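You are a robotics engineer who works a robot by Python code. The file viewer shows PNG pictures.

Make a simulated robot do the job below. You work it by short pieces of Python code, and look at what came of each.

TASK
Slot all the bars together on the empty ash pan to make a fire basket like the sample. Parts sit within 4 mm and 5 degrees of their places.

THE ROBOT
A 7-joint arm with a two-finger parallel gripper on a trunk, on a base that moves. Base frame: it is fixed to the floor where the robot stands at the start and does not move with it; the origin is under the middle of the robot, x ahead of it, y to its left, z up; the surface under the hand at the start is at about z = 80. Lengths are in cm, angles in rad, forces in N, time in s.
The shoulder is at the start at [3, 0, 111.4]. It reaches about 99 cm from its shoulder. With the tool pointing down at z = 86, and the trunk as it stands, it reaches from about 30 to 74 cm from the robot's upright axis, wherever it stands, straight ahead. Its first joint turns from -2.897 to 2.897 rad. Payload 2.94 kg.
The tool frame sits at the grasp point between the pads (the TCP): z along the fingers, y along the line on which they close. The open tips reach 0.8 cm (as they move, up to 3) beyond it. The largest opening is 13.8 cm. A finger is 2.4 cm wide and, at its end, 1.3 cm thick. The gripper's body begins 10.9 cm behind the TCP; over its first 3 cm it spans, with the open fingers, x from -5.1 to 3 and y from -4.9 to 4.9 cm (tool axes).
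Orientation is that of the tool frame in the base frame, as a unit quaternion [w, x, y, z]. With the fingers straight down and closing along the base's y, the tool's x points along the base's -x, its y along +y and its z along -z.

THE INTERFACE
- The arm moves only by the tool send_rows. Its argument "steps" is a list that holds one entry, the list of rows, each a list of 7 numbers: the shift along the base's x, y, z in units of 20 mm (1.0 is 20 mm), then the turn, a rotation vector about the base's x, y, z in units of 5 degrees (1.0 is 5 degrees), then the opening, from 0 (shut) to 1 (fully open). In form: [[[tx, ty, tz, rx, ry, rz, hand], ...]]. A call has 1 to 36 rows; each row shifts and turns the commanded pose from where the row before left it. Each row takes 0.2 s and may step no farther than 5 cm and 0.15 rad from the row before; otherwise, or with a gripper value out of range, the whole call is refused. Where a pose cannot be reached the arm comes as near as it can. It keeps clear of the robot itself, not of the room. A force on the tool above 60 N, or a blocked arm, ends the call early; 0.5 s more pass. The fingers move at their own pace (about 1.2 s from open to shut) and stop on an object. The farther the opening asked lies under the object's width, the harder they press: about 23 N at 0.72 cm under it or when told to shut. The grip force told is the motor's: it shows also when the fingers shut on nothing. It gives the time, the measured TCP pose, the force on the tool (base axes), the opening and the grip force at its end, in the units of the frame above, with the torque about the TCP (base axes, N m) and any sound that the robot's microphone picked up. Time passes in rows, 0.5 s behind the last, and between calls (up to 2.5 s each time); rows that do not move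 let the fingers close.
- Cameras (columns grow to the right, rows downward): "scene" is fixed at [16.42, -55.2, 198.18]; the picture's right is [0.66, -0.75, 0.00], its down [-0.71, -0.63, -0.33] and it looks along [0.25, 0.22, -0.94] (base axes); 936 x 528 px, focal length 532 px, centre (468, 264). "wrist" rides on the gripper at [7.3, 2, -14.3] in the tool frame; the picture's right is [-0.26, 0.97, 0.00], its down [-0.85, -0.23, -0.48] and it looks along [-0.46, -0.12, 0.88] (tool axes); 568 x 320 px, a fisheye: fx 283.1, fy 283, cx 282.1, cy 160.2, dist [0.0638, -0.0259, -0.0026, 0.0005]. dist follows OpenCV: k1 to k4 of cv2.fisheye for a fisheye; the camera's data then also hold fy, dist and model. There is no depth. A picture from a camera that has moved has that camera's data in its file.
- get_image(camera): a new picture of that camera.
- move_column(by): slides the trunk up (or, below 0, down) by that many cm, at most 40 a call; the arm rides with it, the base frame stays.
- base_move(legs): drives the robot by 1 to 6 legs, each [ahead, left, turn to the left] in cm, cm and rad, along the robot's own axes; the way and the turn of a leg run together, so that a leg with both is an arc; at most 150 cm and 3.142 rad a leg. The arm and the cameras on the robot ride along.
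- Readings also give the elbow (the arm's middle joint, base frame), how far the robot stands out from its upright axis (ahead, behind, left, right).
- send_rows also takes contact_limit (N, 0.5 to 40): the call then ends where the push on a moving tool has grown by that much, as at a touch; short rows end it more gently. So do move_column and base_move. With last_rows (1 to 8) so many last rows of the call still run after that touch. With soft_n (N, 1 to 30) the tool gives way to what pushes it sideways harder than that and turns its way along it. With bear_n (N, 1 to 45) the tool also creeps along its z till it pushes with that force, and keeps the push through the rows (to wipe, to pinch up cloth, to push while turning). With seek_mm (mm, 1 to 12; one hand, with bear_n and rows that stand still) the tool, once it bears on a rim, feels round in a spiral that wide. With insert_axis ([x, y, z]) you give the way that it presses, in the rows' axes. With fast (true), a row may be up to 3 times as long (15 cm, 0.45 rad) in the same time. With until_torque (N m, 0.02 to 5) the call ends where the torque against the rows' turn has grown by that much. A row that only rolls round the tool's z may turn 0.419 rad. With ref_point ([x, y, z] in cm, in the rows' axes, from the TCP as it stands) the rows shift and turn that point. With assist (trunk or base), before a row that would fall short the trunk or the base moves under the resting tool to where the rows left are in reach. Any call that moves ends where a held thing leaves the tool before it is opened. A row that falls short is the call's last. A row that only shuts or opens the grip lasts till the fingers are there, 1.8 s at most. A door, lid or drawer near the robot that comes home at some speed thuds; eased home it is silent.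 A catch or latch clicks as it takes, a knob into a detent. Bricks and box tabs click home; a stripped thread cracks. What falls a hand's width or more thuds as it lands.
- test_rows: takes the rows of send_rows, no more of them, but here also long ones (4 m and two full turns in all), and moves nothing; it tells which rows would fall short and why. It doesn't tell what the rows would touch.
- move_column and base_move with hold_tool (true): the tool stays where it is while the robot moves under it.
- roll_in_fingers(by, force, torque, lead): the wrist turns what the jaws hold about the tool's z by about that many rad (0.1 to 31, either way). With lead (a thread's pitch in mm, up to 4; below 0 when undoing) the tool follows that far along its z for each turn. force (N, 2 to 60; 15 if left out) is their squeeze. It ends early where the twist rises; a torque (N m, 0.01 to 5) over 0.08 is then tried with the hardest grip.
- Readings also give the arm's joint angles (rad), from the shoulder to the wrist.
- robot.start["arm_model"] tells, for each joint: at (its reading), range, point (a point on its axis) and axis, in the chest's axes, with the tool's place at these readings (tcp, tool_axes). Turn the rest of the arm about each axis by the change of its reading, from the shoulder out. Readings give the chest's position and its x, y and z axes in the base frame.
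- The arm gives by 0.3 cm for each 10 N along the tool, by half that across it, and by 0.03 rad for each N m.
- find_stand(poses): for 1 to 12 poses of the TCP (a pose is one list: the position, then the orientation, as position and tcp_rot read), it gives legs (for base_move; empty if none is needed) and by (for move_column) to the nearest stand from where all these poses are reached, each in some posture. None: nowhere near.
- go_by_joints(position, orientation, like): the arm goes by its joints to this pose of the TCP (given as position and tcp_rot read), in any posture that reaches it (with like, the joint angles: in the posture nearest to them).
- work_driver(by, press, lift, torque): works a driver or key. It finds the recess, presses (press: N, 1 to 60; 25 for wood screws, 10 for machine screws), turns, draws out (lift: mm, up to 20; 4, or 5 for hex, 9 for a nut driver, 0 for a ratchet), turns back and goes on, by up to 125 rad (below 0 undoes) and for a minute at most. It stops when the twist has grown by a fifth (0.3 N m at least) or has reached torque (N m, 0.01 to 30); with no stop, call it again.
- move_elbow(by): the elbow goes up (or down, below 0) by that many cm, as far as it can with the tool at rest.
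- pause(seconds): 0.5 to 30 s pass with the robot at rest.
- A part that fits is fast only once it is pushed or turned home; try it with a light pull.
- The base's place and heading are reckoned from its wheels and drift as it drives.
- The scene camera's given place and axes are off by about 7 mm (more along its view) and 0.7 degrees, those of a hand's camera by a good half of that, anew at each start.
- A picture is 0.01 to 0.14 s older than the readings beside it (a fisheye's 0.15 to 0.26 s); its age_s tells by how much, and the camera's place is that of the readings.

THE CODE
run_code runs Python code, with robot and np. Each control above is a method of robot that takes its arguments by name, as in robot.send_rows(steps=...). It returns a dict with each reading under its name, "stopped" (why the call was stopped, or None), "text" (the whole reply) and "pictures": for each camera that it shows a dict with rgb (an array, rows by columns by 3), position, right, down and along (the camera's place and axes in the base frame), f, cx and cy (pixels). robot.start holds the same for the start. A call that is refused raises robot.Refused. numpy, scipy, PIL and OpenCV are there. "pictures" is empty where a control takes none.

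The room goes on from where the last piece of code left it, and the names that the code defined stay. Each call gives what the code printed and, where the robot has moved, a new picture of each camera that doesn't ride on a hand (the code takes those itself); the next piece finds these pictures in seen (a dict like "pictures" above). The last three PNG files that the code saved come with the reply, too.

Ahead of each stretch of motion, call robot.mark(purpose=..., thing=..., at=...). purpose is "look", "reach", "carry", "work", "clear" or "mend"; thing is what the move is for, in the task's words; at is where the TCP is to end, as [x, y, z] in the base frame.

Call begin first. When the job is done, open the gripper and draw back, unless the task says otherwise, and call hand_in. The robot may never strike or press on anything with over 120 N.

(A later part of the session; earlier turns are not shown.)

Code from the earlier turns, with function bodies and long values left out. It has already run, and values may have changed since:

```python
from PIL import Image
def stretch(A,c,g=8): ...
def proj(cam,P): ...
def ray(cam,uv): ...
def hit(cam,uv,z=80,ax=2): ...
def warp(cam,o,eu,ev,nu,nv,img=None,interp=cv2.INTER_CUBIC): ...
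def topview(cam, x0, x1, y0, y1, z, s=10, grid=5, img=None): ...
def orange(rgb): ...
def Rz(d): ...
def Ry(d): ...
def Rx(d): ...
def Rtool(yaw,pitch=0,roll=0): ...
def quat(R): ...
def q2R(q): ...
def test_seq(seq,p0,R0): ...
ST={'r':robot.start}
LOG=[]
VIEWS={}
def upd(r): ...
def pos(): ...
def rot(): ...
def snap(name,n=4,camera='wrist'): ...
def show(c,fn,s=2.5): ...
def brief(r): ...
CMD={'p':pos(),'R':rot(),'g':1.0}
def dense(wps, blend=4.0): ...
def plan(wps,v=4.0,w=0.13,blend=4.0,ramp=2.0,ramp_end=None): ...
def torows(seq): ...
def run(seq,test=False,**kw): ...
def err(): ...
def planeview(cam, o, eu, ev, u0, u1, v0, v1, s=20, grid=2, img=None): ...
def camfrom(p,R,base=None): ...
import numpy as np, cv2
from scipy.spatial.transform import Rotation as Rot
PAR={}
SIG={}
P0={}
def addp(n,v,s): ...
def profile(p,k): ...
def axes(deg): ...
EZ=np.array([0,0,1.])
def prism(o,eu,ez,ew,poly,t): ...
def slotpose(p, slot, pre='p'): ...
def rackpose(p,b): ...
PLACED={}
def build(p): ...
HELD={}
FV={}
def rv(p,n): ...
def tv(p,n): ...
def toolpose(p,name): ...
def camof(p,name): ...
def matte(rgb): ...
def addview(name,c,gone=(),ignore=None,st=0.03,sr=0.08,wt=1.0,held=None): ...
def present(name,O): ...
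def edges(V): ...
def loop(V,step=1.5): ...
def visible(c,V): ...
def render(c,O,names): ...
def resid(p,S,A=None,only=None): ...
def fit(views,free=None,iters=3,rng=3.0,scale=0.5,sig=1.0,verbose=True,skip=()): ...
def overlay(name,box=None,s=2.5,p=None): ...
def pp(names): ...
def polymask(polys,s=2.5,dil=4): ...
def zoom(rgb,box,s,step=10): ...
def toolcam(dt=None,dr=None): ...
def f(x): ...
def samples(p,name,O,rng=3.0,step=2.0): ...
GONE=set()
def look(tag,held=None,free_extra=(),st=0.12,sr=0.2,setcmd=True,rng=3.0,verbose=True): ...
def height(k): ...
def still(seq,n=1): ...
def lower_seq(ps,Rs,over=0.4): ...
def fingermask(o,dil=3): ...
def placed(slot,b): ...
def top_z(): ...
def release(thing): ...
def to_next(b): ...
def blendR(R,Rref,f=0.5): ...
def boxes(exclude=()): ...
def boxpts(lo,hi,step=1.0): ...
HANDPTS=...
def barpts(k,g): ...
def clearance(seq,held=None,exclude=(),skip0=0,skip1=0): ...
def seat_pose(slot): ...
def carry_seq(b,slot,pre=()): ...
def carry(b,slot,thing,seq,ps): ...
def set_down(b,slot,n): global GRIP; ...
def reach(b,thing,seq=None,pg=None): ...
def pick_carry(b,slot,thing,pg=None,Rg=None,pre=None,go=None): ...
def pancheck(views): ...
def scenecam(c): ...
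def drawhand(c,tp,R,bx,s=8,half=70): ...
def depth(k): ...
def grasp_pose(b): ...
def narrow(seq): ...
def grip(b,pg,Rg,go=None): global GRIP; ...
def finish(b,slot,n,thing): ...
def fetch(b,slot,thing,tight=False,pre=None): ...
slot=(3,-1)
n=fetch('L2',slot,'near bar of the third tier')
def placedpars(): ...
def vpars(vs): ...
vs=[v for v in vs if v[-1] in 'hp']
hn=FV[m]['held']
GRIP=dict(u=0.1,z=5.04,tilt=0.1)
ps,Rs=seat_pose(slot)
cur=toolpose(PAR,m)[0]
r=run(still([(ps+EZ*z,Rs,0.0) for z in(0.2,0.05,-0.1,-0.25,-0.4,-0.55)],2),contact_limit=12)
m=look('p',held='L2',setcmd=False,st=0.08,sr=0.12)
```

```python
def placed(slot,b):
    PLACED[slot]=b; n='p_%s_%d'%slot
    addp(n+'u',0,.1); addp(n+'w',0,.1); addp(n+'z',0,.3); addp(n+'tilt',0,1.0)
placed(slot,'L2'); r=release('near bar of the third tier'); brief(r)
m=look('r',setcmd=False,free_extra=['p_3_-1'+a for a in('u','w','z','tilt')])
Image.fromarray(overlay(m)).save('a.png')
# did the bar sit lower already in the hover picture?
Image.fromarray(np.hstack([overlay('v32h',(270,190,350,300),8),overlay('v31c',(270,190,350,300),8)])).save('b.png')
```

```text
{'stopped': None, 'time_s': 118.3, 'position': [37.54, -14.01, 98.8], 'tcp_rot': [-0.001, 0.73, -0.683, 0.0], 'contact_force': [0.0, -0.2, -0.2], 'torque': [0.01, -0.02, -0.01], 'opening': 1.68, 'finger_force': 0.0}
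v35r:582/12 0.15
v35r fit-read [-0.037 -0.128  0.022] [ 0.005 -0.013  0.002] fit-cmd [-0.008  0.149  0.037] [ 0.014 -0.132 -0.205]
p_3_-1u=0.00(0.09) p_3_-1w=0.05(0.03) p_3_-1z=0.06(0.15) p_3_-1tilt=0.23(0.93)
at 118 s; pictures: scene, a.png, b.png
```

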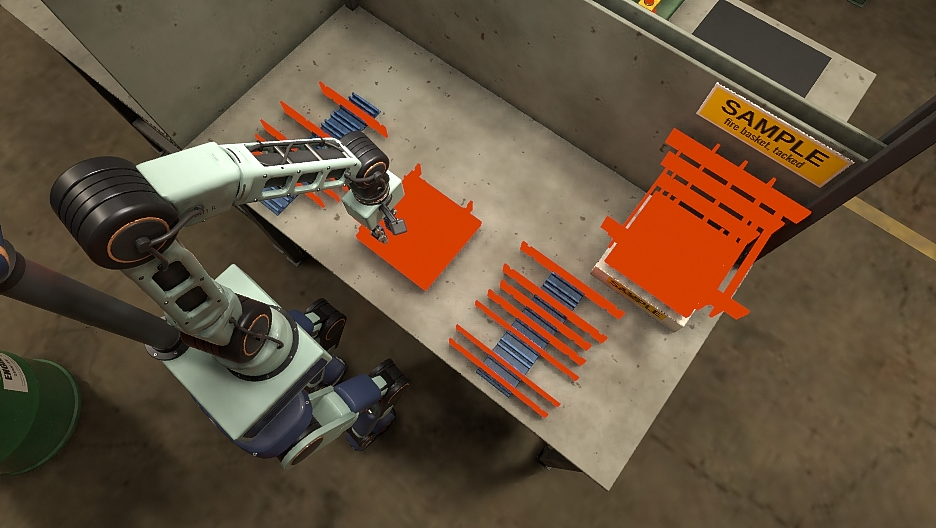

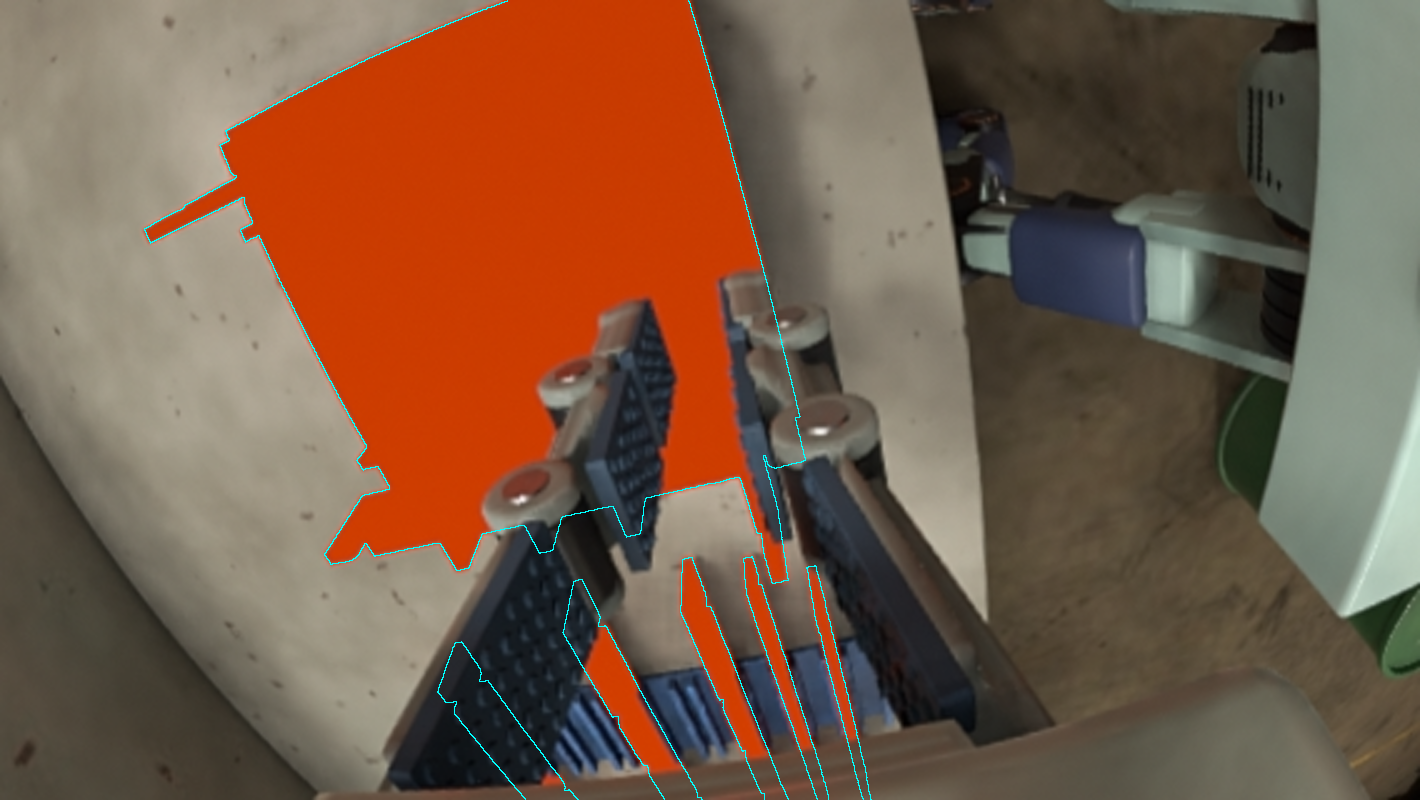

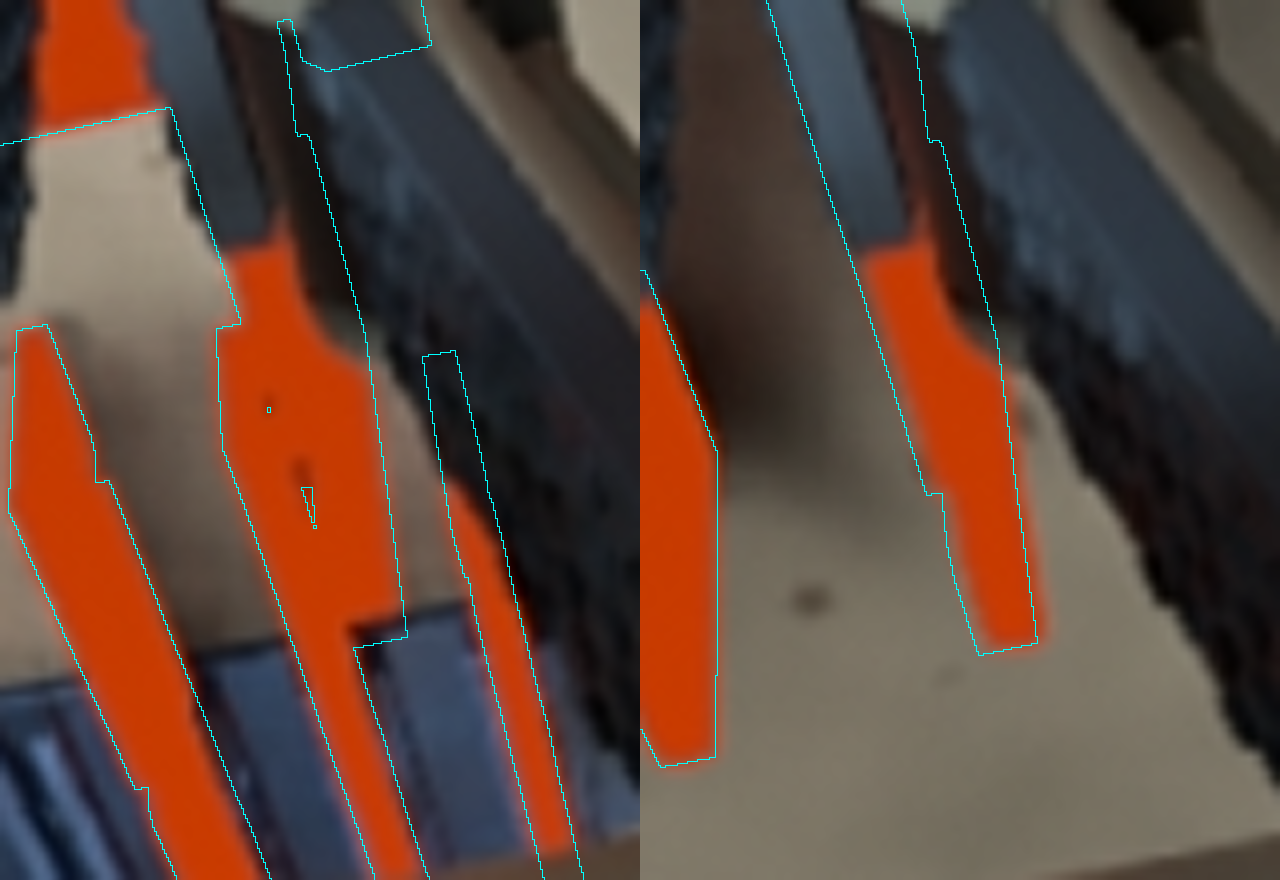

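```python
def carry_seq(b,slot,pre=()):
    ps,Rs=seat_pose(slot); hov=ps+EZ*3.0; p0=CMD['p'].copy(); R0=CMD['R']
    zb=slotpose(PAR,slot,'p')[0][2]
    zc=ps[2]+max(top_z()-zb+2.4,5.5)
    first=[(p0+EZ*z,R0,0.0) for z in(0.25,0.75,1.5)]
    w=list(pre) or [(np.r_[p0[:2],zc+0.5],R0,0,4.0)]
    CMD['p']=p0+EZ*1.5
    try: rest=plan(w+[(np.r_[hov[:2],zc],Rs,0,2.5),(hov,Rs,0)],ramp=1.6,ramp_end=2.0)
    finally: CMD['p']=p0
    return still(first+rest,2),ps,Rs
_addp=addp
def addp(n,v,s):
    if n[0]=='h' and n[1].isdigit(): s={'u':0.06,'w':0.05,'z':0.25,'t':0.6}[n[-1]]
    _addp(n,v,s)
def pick_carry(b,slot,thing,pg=None,Rg=None,pre=None,go=None):
    if pg is None: pg,Rg=grasp_pose(b)
    r,n=grip(b,pg,Rg,go)
    assert 0.45<r['opening']<0.75 and not r['stopped'] and abs(GRIP['u']-((Rg.T@(rackpose(PAR,b)[0]-pg))[0]))<0.4
    seq,ps,Rs=carry_seq(b,slot,pre(CMD['p'],CMD['R']) if pre else ())
    cl=clearance(seq,b,skip0=4,skip1=4); t=run(seq,test=True); print('carry',b,len(seq),cl,t)
    assert t.startswith('every row') and min([v[0] for v in cl.values()]+[9])>0.9
    r,n=carry(b,slot,thing,seq,ps); return n
def carry(b,slot,thing,seq,ps):
    robot.mark(purpose='carry',thing=thing,at=[float(x) for x in ps])
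    r=run(seq); print('carry',r['stopped'],'open',r['opening'],'F',r.get('mean force'),'T',r['torque'],'q',r['joint angles'])
    n=look('h',held=b,st=0.08,sr=0.12,rng=3.75); return r,n
def endzoom(n,fn='b.png',box=(270,200,350,310)):
    x0,y0,x1,y1=box
    Image.fromarray(np.hstack([overlay(n,box,5),cv2.resize(VIEWS[n]['rgb'][y0:y1,x0:x1],None,fx=5,fy=5,interpolation=cv2.INTER_CUBIC)])).save(fn)
slot=(3,1); n=fetch('L10',slot,'far bar of the third tier')
Image.fromarray(overlay(n)).save('a.png'); endzoom(n)
```

```text
reach L10 15 {'fing': (2.07, 'L10', 12)} every row is in reach
None q [-0.672, 0.96, -0.204, 1.101, 0.19, 1.096, -1.169]
v36g:572/111 0.12
v36g fit-read [ 0.024 -0.08   0.039] [-0.048  0.015  0.007] fit-cmd [-0.094  0.016  0.301] [ 0.155 -0.06  -0.189]
grip None open 0.61 F [-0.08, 0.2, 0.44] 23.1
GRIP {'u': -0.02, 'z': 4.74, 'tilt': -0.24} w 0.04 tcp-target [ 0.005  0.004 -0.274]
carry L10 20 {} every row is in reach
carry None open 0.61 F [-0.08, 0.18, -4.1] T [0.0, -0.02, -0.02] q [-0.23, 0.485, -0.323, 1.731, 0.178, 0.958, -1.798]
v38h:649/40 0.17
v38h fit-read [ 0.065  0.024 -0.048] [ 0.071 -0.13   0.069] fit-cmd [ 0.028  0.063 -0.035] [ 0.19   0.101 -0.098]
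h38u=-0.02(0.06) h38w=0.01(0.01) h38z=4.78(0.07) h38tilt=-0.51(0.30)
at 128 s; pictures: scene, a.png, b.png
```

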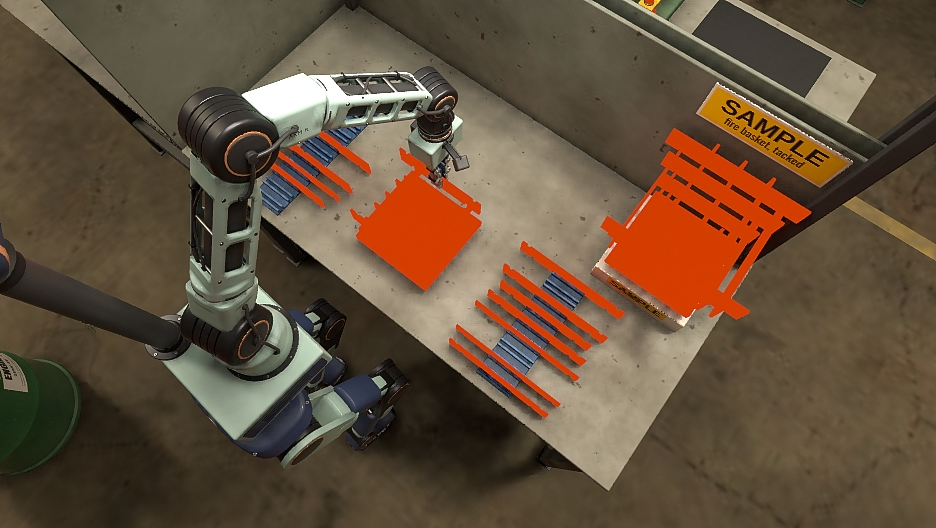

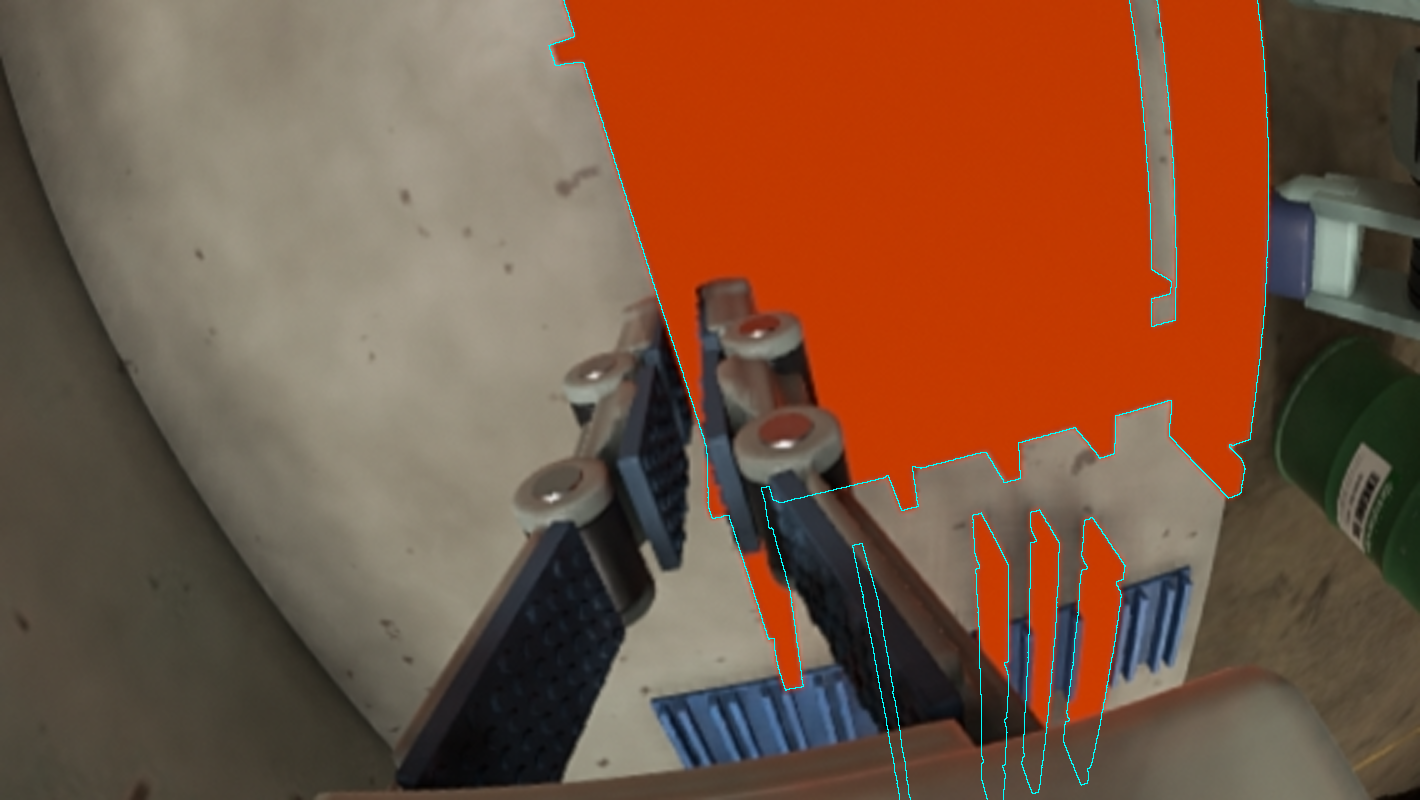

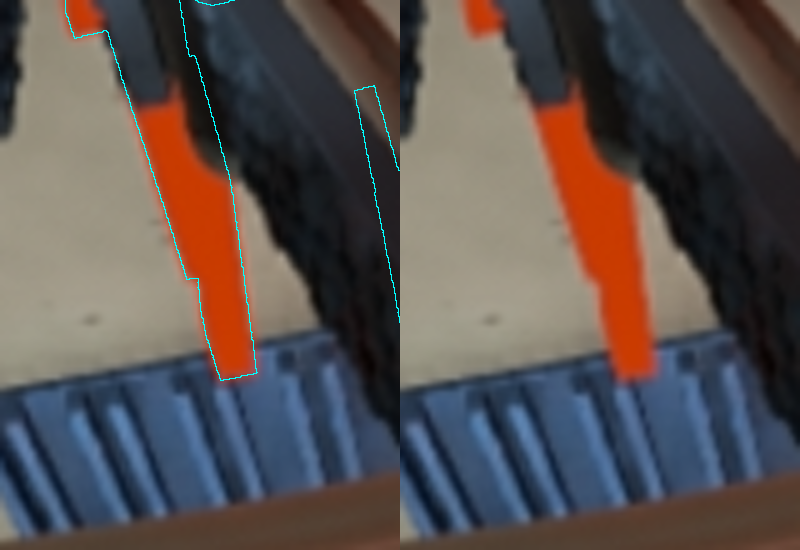

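```python
fit([n],['p_3_-1'+a for a in('u','w','z','tilt')]+vpars([n]),iters=2,rng=2,scale=0.4); pp(['p_3_-1'+a for a in('u','w','z','tilt')])
CMD['p'],CMD['R']=toolpose(PAR,n)
finish('L10',slot,n,'far bar of the third tier')
slot=(4,1); n=fetch('L3',slot,'left bar of the fourth tier')
Image.fromarray(overlay(n)).save('a.png'); endzoom(n)
```

```text
v38h:650/29 0.14
p_3_-1u=0.09(0.06) p_3_-1w=-0.03(0.05) p_3_-1z=-0.02(0.06) p_3_-1tilt=-0.19(0.16)
down: stopped in row 12: the force on the tool read-seat [ 0.144  0.078 -0.037] fit-seat [-0.018 -0.037 -0.022] F [-0.6, 0.6, -2.6] T [0.13, 0.03, -0.02] open 0.61 []
released 1.68 [-0.1, 0.8, 0.2]
reach L3 14 {'fing': (1.72, 'p(3, 1)', 0)} every row is in reach
None q [-0.958, 0.487, -0.155, 2.004, 0.126, 0.654, -0.923]
v40g:731/110 0.17
v40g fit-read [-0.009 -0.053 -0.016] [-0.09  -0.003  0.054] fit-cmd [ 0.01  -0.242 -0.09 ] [ 0.254 -0.118  0.391]
grip None open 0.62 F [-0.07, 0.01, -0.46] 22.8
GRIP {'u': 0.06, 'z': 5.08, 'tilt': -0.0} w 0.01 tcp-target [0.029 0.061 0.067]
carry L3 24 {'fing': (3.71, 'L4', 4), 'bar': (3.21, 'L4', 4)} every row is in reach
carry None open 0.62 F [0.57, -0.06, -4.88] T [-0.01, 0.02, -0.02] q [-0.696, 0.265, -0.567, 2.005, 0.169, 0.916, -0.026]
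v42h:1311/94 0.18
v42h fit-read [ 0.034 -0.064 -0.008] [ 0.006 -0.04  -0.032] fit-cmd [ 0.101  0.112 -0.051] [-0.434 -0.22  -0.039]
h42u=0.05(0.06) h42w=0.01(0.01) h42z=5.10(0.10) h42tilt=-0.04(0.54)
at 142 s; pictures: scene, a.png, b.png
```

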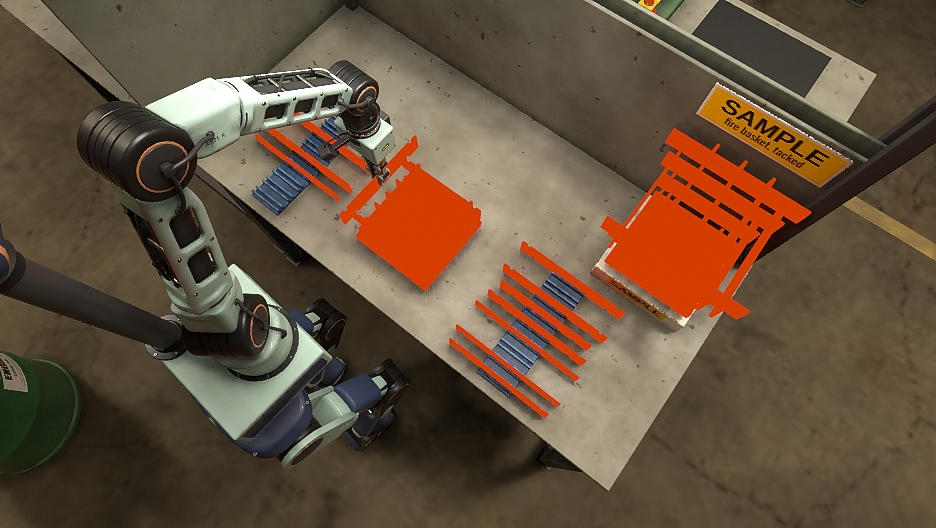

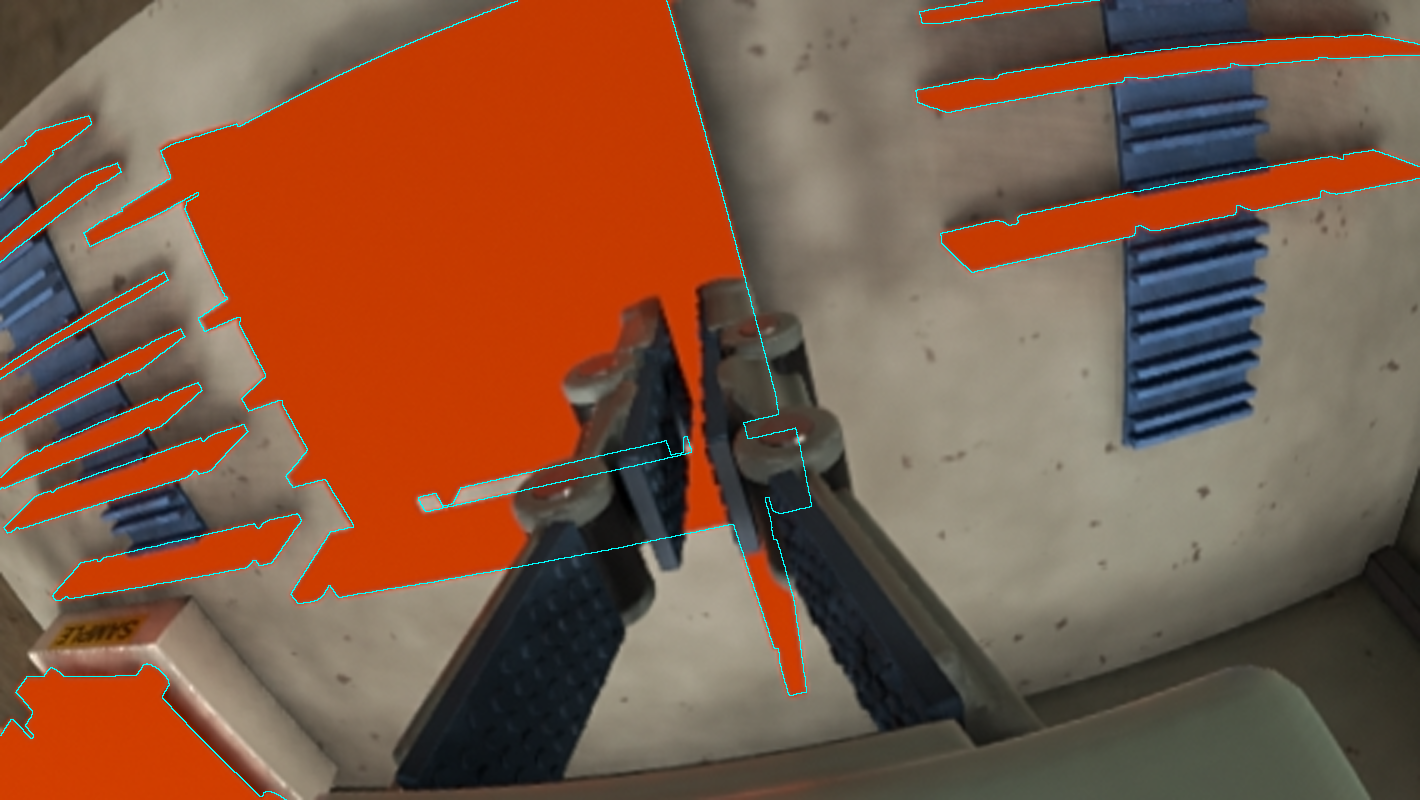

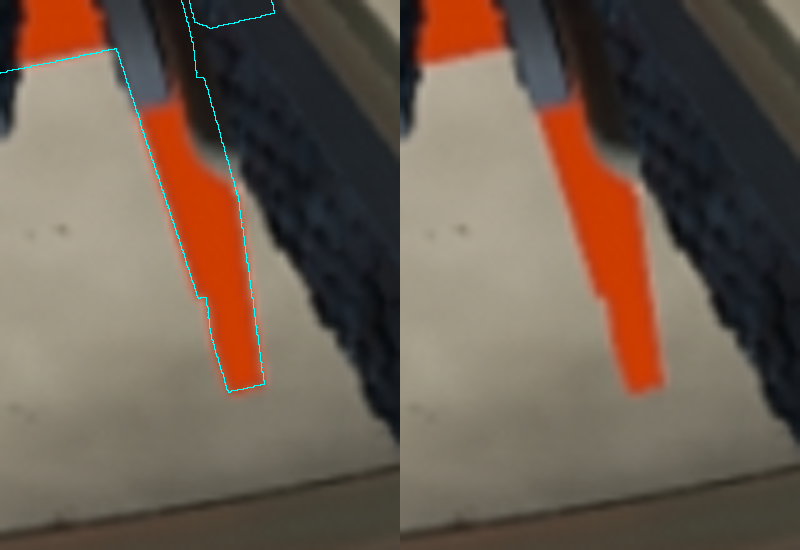

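```python
def supports(slot):
    k=slot[0]; kk=7 if k=='g' else 2 if k=='s' else k-1
    return [(kk,-1),(kk,1)]
def checkbelow(n,slot):
    names=['p_%s_%d'%s+a for s in supports(slot) for a in('u','w','z','tilt')]
    fit([n],names+vpars([n]),iters=2,rng=2,scale=0.4); pp(names); CMD['p'],CMD['R']=toolpose(PAR,n)
    assert max(abs(PAR[k]) for k in names if k[-1]!='t')<0.25
checkbelow(n,slot)
finish('L3',slot,n,'left bar of the fourth tier')
slot=(4,-1); n=fetch('R6',slot,'right bar of the fourth tier'); checkbelow(n,slot)
Image.fromarray(overlay(n)).save('a.png'); endzoom(n)
```

```text
v42h:1319/66 0.17
p_3_-1u=-0.00(0.10) p_3_-1w=-0.00(0.02) p_3_-1z=-0.09(0.15) p_3_-1tilt=0.06(0.91) p_3_1u=-0.02(0.08) p_3_1w=0.03(0.06) p_3_1z=-0.06(0.08) p_3_1tilt=-0.39(0.26)
down: stopped in row 12: the force on the tool read-seat [-0.124  0.    -0.129] fit-seat [-0.108 -0.018 -0.064] F [-0.5, -0.2, -2.8] T [0.01, -0.12, 0.04] open 0.62 []
released 1.69 [0.3, -0.5, 0.1]
reach R6 17 {'fing': (1.72, 'p(4, 1)', 0)} every row is in reach
None q [0.461, 0.808, -0.346, 1.438, 0.302, 0.946, -2.524]
v44g:1135/190 0.17
v44g fit-read [-0.066 -0.012 -0.099] [0.092 0.07  0.083] fit-cmd [-0.174 -0.112 -0.06 ] [-0.124  0.15   0.029]
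grip None open 0.6 F [0.01, -0.06, 0.03] 22.9
GRIP {'u': 0.09, 'z': 5.07, 'tilt': 0.11} w 0.04 tcp-target [-0.001  0.085  0.064]
carry R6 25 {'fing': (2.36, 'R5', 4), 'bar': (2.85, 'R7', 4)} every row is in reach
carry None open 0.6 F [0.25, 0.22, -5.13] T [0.03, -0.06, -0.02] q [-0.307, 0.34, -0.672, 1.934, 0.265, 0.956, -0.557]
v46h:1548/61 0.17
v46h fit-read [-0.009  0.005 -0.05 ] [-0.032  0.031  0.028] fit-cmd [ 0.218  0.002 -0.023] [ 0.241  0.158 -0.152]
h46u=0.09(0.06) h46w=0.01(0.01) h46z=5.11(0.07) h46tilt=0.04(0.29)
v46h:1542/52 0.18
p_3_-1u=0.01(0.06) p_3_-1w=0.03(0.04) p_3_-1z=-0.04(0.27) p_3_-1tilt=-0.03(0.91) p_3_1u=-0.07(0.04) p_3_1w=0.10(0.07) p_3_1z=-0.12(0.09) p_3_1tilt=-0.50(0.21)
at 156 s; pictures: scene, a.png, b.png
```

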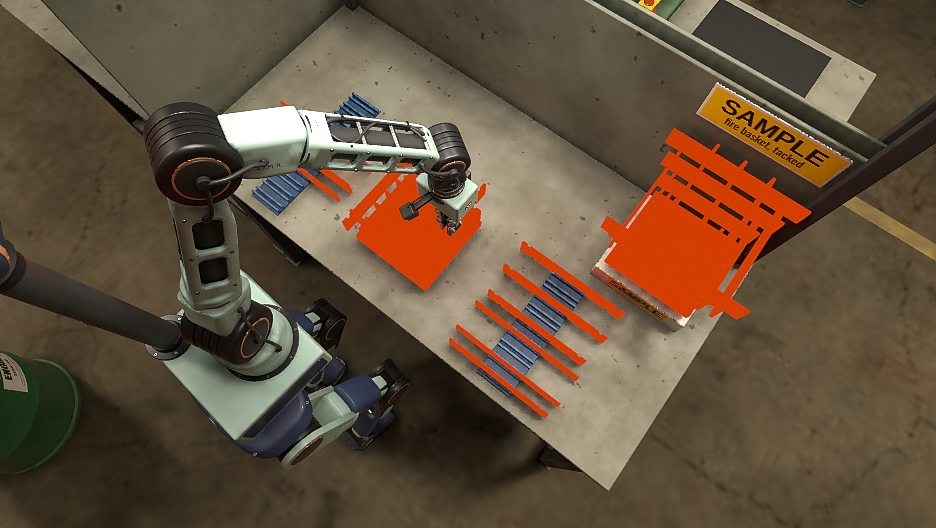

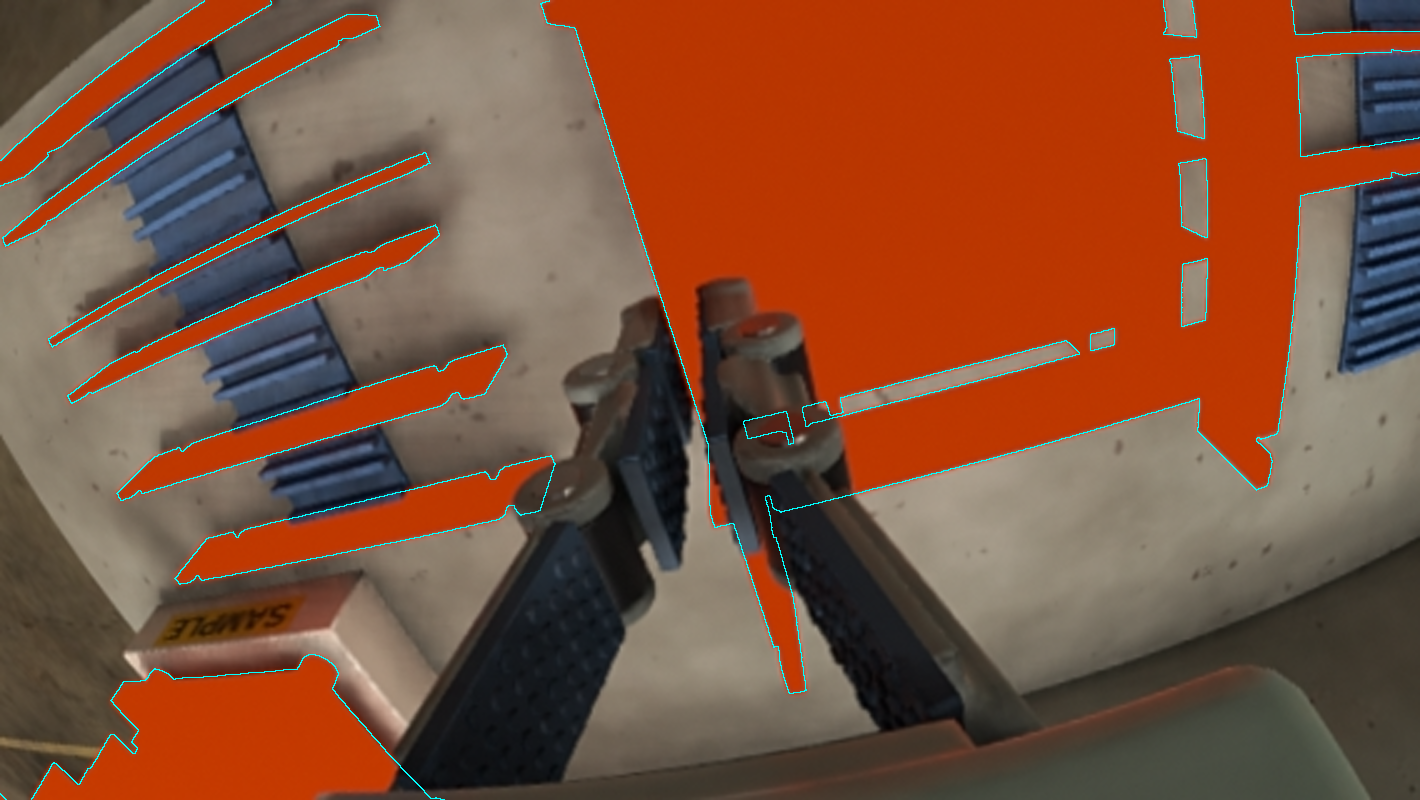

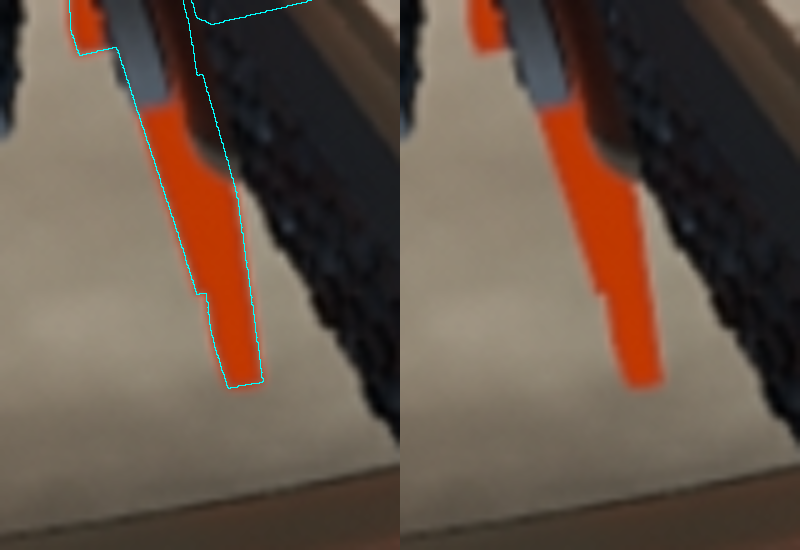

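```python
finish('R6',slot,n,'right bar of the fourth tier')
slot=(5,1); n=fetch('R5',slot,'far bar of the fifth tier'); checkbelow(n,slot)
Image.fromarray(overlay(n)).save('a.png'); endzoom(n)
```

```text
down: stopped in row 11: the force on the tool read-seat [-0.129  0.102 -0.056] fit-seat [-0.036 -0.011 -0.011] F [0.7, -0.3, -2.7] T [0.0, 0.0, 0.03] open 0.6 []
released 1.66 [-0.5, -0.1, 0.8]
reach R5 17 {'fing': (1.79, 'p(4, -1)', 0)} every row is in reach
None q [0.525, 0.745, -0.293, 1.55, 0.257, 0.887, -2.553]
v48g:1008/196 0.17
v48g fit-read [-0.017 -0.019  0.09 ] [0.049 0.201 0.038] fit-cmd [-0.052 -0.045  0.033] [0.169 0.121 0.458]
grip None open 0.59 F [0.44, -0.5, -0.24] 22.6
GRIP {'u': 0.07, 'z': 5.0, 'tilt': -0.29} w -0.07 tcp-target [-0.105  0.088 -0.009]
carry R5 21 {'fing': (3.62, 'R4', 4), 'bar': (3.14, 'R4', 4)} every row is in reach
carry None open 0.59 F [-0.29, 0.05, -5.56] T [0.01, -0.04, 0.01] q [-0.145, 0.459, -0.215, 1.609, 0.106, 1.087, -1.733]
v50h:744/24 0.31
v50h fit-read [ 0.092  0.066 -0.168] [0.048 0.089 0.034] fit-cmd [ 0.064  0.154 -0.245] [ 0.303  0.214 -0.175]
h50u=0.06(0.06) h50w=-0.01(0.02) h50z=5.29(0.10) h50tilt=-0.57(0.32)
v50h:735/24 0.29
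p_4_-1u=0.00(-1.00) p_4_-1w=0.00(-1.00) p_4_-1z=0.00(-1.00) p_4_-1tilt=0.00(-1.00) p_4_1u=-0.13(0.04) p_4_1w=0.02(0.04) p_4_1z=-0.06(0.05) p_4_1tilt=0.19(0.19)
at 170 s; pictures: scene, a.png, b.png
```

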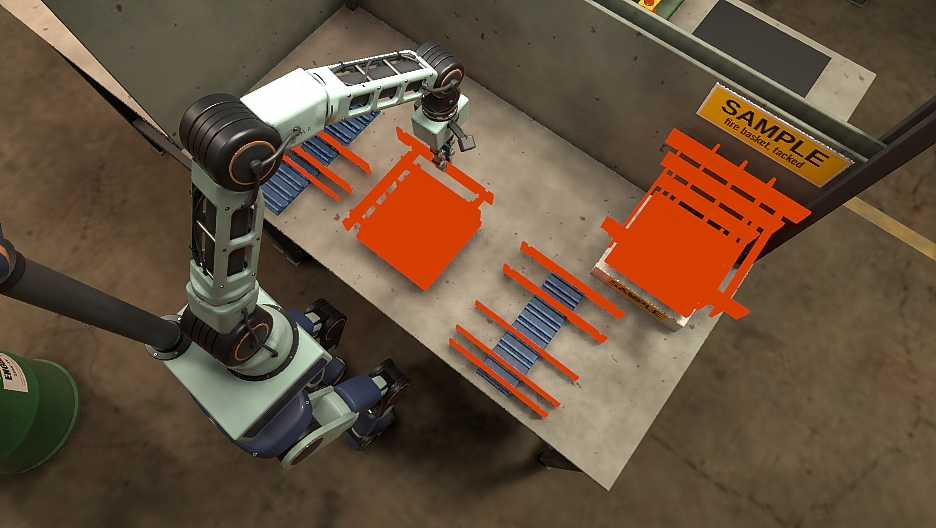

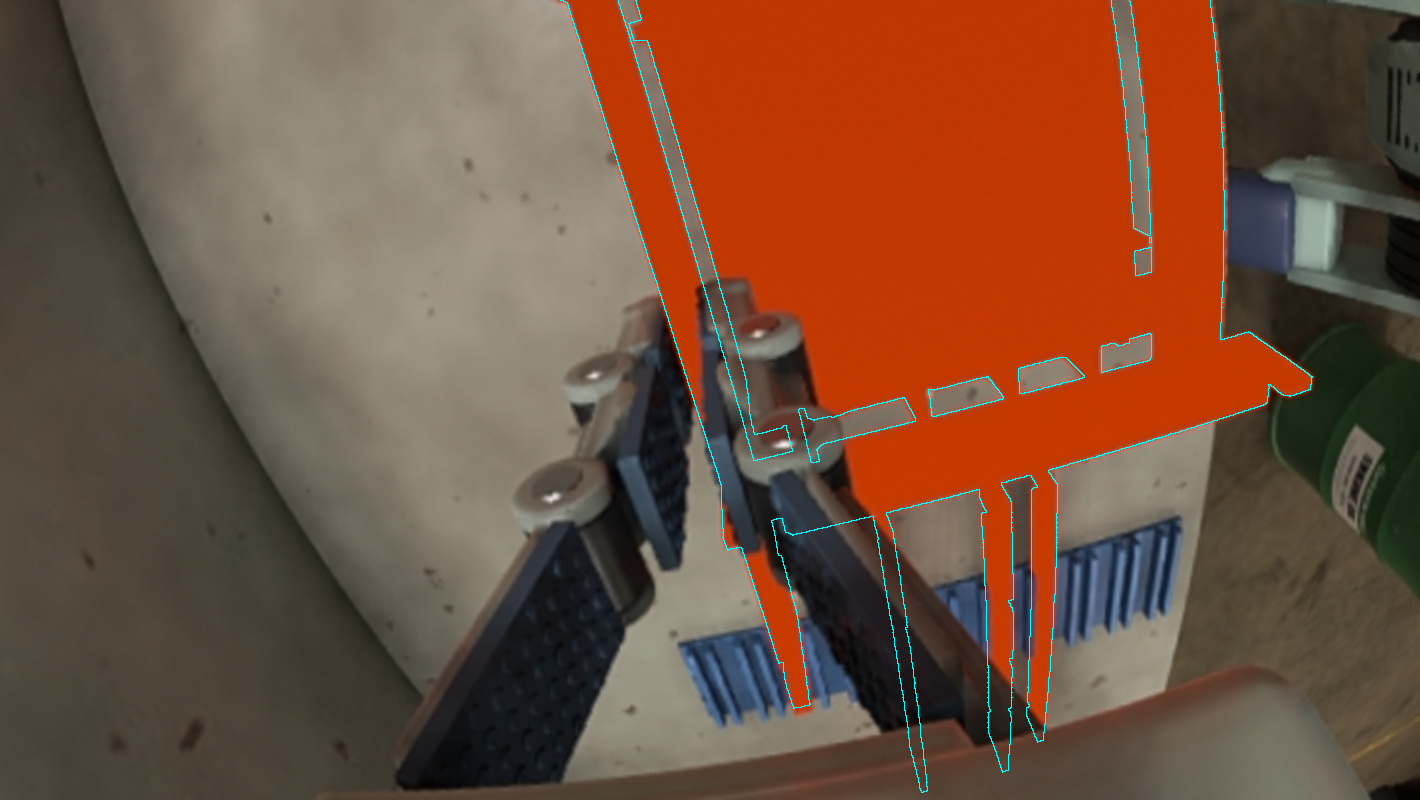

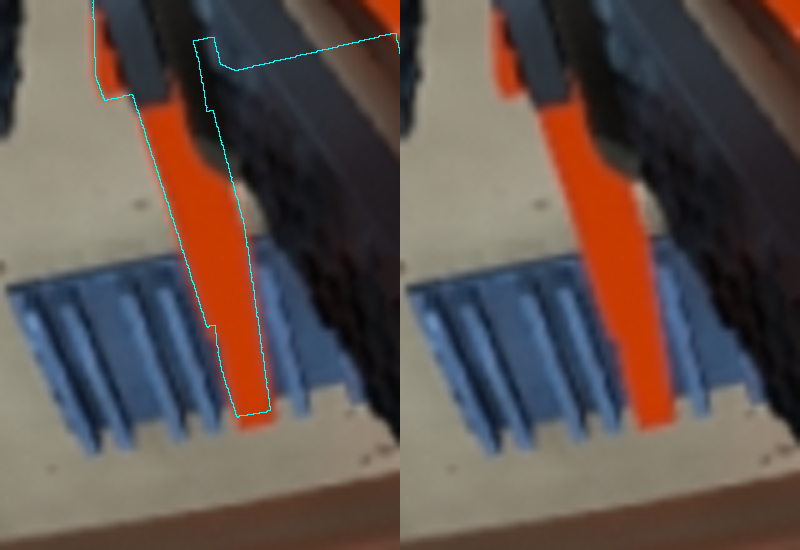

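```python
_build=build
def build(p):
    O=_build(p)
    for nme in O:
        if nme+'lean' in p and (nme.startswith('p_') or nme in HELD):
            Vv=O[nme]; h=len(Vv)//2; c=Vv.mean(0); ew=Vv[h]-Vv[0]; ew/=np.linalg.norm(ew)
            ez=np.array([0,0,1.]); eu=np.cross(ew,ez); eu/=np.linalg.norm(eu)
            Rr=Rot.from_rotvec(eu*p[nme+'lean']+ez*p[nme+'yaw'],degrees=True).as_matrix(); O[nme]=c+(Vv-c)@Rr.T
    return O
def addshape(nme,sl=0.7,sy=0.2): _addp(nme+'lean',0,sl); _addp(nme+'yaw',0,sy)
for s in PLACED: addshape('p_%s_%d'%s)
_placed=placed
def placed(slot,b): _placed(slot,b); addshape('p_%s_%d'%slot)
def armmask(sc):
    m=np.zeros((528,936),np.uint8); tp,R=pos(),rot()
    for P in HANDPTS.values(): cv2.fillConvexPoly(m,cv2.convexHull(np.round(proj(sc,tp+P@R.T)).astype(np.int32)),1)
    wr=tp-R[:,2]*27.2; el=np.array(ST['r']['elbow']); sh=np.array(ST['r']['chest position'])+[3,0,0]
    sph=Rot.random(60,random_state=0).apply([0,0,1])
    for a,b,ra,rb in((wr,el,7,11),(el,sh,10,9)):
        cv2.fillConvexPoly(m,cv2.convexHull(np.round(proj(sc,np.vstack([a+sph*ra,b+sph*rb]))).astype(np.int32)),1)
    return cv2.dilate(m,np.ones((5,5),np.uint8))
def sceneview(n):
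    c=snap('S'+n,3,'scene'); addview('S'+n,c,gone=set(GONE),ignore=armmask(scenecam(c)),held=FV[n]['held'] if n in FV else None); return 'S'+n
def ppars(slots): return ['p_%s_%d'%s+a for s in slots for a in('u','w','z','tilt','lean','yaw')]
def hpars(n): 
    hn=FV[n]['held']; return [hn+a for a in('u','w','z','tilt','lean','yaw')]
_resid=resid
def resid(p,S,A=None,only=None): return _resid(p,S,A,only)
def checkbelow(n,slot):
    hn=FV[n]['held']; addshape(hn,1.0,0.3); PAR[hn+'z']=P0[hn+'z']; PAR[hn+'tilt']=P0[hn+'tilt']
    sv=sceneview(n); top=list(PLACED)[-4:]
    fr=ppars(top)+[n+'_'+a+b for a in 'tr' for b in 'xyz']+hpars(n)
    fit([n,sv],fr,iters=1,rng=3,scale=0.8,verbose=False); fit([n,sv],fr,iters=2,rng=1.75,scale=0.4)
    for s in supports(slot): pp(ppars([s]))
    pp(hpars(n)); tp,R=toolpose(PAR,n); print('fit-read',tp-FV[n]['tcp'],'fit-cmd',tp-FV[n]['cmd'][0]); CMD['p'],CMD['R']=tp,R
    assert max(abs(PAR[k]) for k in ppars(supports(slot)) if k[-1] in 'uz' or k.endswith('w') and not k.endswith('yaw'))<0.25
    return sv
sv=checkbelow(n,slot)
Image.fromarray(overlay(n)).save('a.png'); endzoom(n); Image.fromarray(overlay(sv,(320,100,520,300),5)).save('c.png')
```

```text
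v50h:749/22 0.13 Sv50h:1896/85 0.19
p_4_-1u=0.00(0.10) p_4_-1w=-0.00(0.08) p_4_-1z=0.01(0.26) p_4_-1tilt=0.00(0.95) p_4_-1lean=0.10(0.68) p_4_-1yaw=0.00(0.19)
p_4_1u=-0.12(0.03) p_4_1w=-0.04(0.03) p_4_1z=0.06(0.05) p_4_1tilt=0.04(0.28) p_4_1lean=0.39(0.29) p_4_1yaw=0.03(0.16)
h50u=0.08(0.05) h50w=0.01(0.01) h50z=5.02(0.07) h50tilt=-0.42(0.35) h50lean=-0.70(0.16) h50yaw=-0.04(0.06)
fit-read [ 0.056 -0.026 -0.024] fit-cmd [ 0.029  0.063 -0.101]
at 170 s; pictures: a.png, b.png, c.png
```

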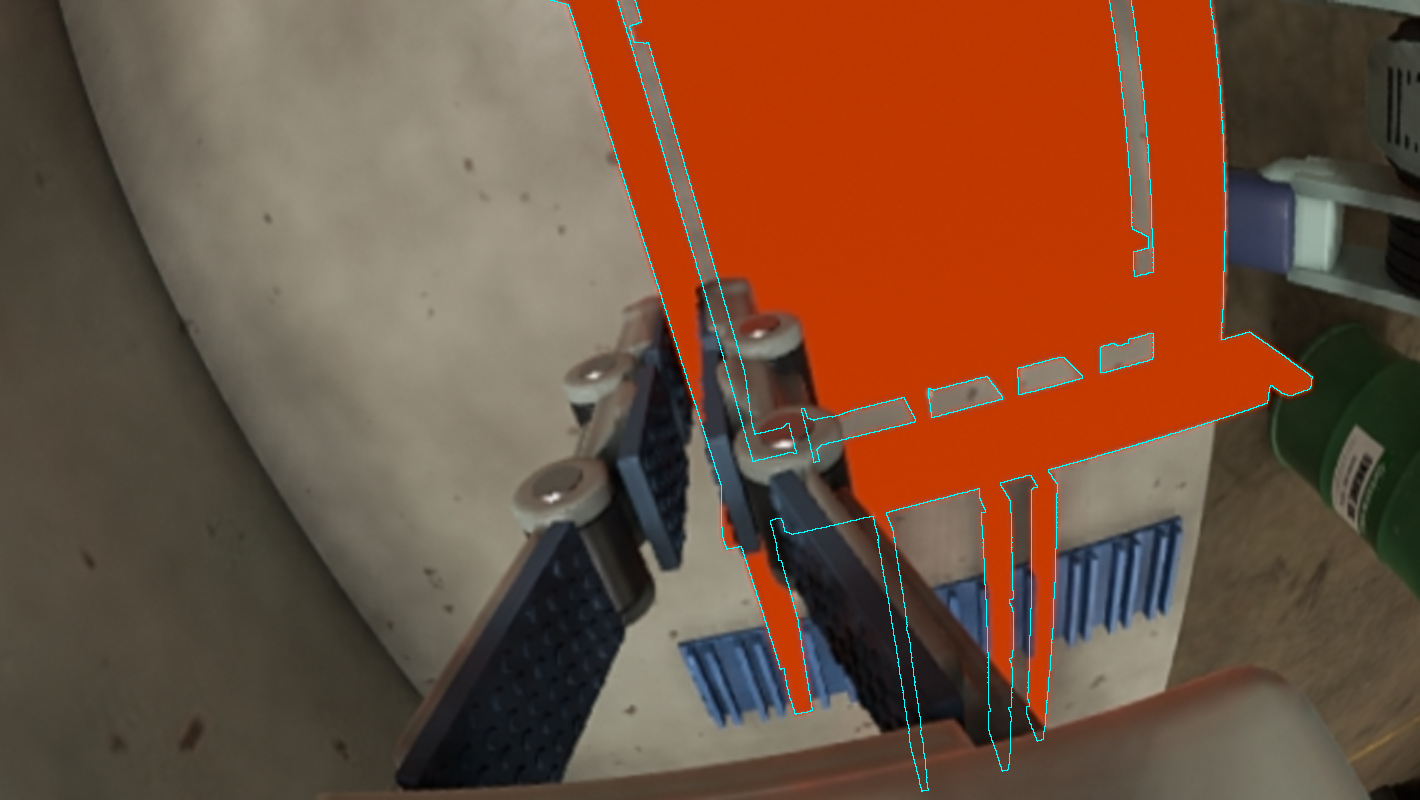

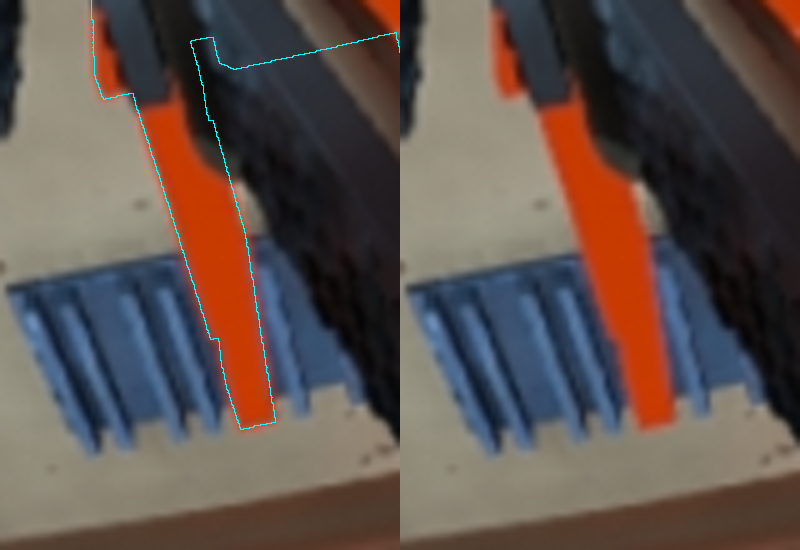

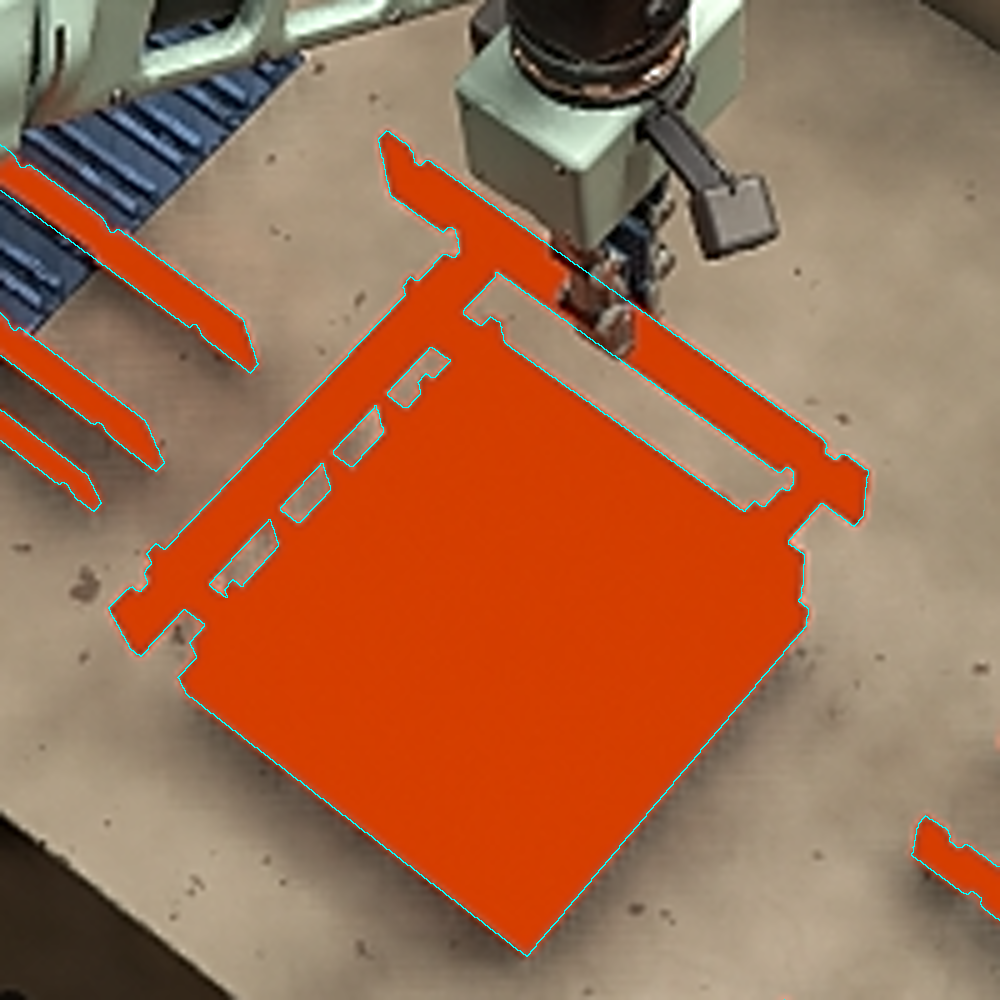

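```python
_seat=seat_pose
def seat_pose(slot):
    ps,R=_seat(slot); off=np.zeros(3)
    for s in supports(slot):
        o,eu,ew=slotpose(PAR,s,'p'); nme='p_%s_%d'%s; off+=(eu*PAR[nme+'u']+ew*PAR[nme+'w'])/2
    return ps+np.clip(0.6*off,-0.1,0.1),R
finish('R5',slot,n,'far bar of the fifth tier')
slot=(5,-1); n=fetch('R1',slot,'near bar of the fifth tier'); sv=checkbelow(n,slot)
Image.fromarray(overlay(n)).save('a.png'); endzoom(n)
```

```text
down: stopped in row 12: the force on the tool read-seat [ 0.066  0.112 -0.1  ] fit-seat [ 0.02   0.037 -0.037] F [0.1, -0.5, -3.1] T [0.07, 0.02, 0.01] open 0.59 []
released 1.69 [-0.6, -0.4, -0.7]
reach R1 16 {'fing': (1.72, 'p(5, 1)', 0)} every row is in reach
None q [0.654, 0.562, -0.351, 1.906, 0.279, 0.724, -2.81]
v52g:872/159 0.19
v52g fit-read [-0.037  0.045 -0.029] [0.05  0.072 0.023] fit-cmd [ 0.11   0.259 -0.158] [0.231 0.17  0.281]
grip None open 0.62 F [0.04, -0.32, -0.02] 22.5
GRIP {'u': -0.14, 'z': 5.17, 'tilt': -0.05} w 0.02 tcp-target [ 0.024 -0.135  0.163]
carry R1 21 {'fing': (3.86, 'R2', 4), 'bar': (3.22, 'R2', 4)} every row is in reach
carry None open 0.62 F [0.0, -0.14, -5.64] T [-0.01, 0.0, 0.01] q [1.646, -0.487, 1.302, 2.297, 0.545, 1.054, -2.304]
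v54h:889/33 0.30
v54h fit-read [-0.035  0.012 -0.023] [0.151 0.022 0.012] fit-cmd [-0.09  -0.219 -0.177] [ 0.095 -0.033 -0.163]
h54u=-0.14(0.06) h54w=0.00(0.01) h54z=5.09(0.10) h54tilt=-0.15(0.53)
v54h:892/25 0.12 Sv54h:1685/72 0.18
p_4_-1u=-0.01(0.09) p_4_-1w=0.01(0.03) p_4_-1z=-0.06(0.21) p_4_-1tilt=0.14(0.82) p_4_-1lean=-0.31(0.48) p_4_-1yaw=-0.03(0.13)
p_4_1u=-0.02(0.09) p_4_1w=0.03(0.08) p_4_1z=-0.06(0.11) p_4_1tilt=-0.15(0.39) p_4_1lean=0.53(0.50) p_4_1yaw=0.01(0.19)
h54u=-0.14(0.06) h54w=0.01(0.03) h54z=5.09(0.11) h54tilt=-0.18(0.54) h54lean=0.09(0.45) h54yaw=-0.00(0.16)
fit-read [-0.013  0.058 -0.032] fit-cmd [-0.068 -0.172 -0.186]
at 186 s; pictures: scene, a.png, b.png
```

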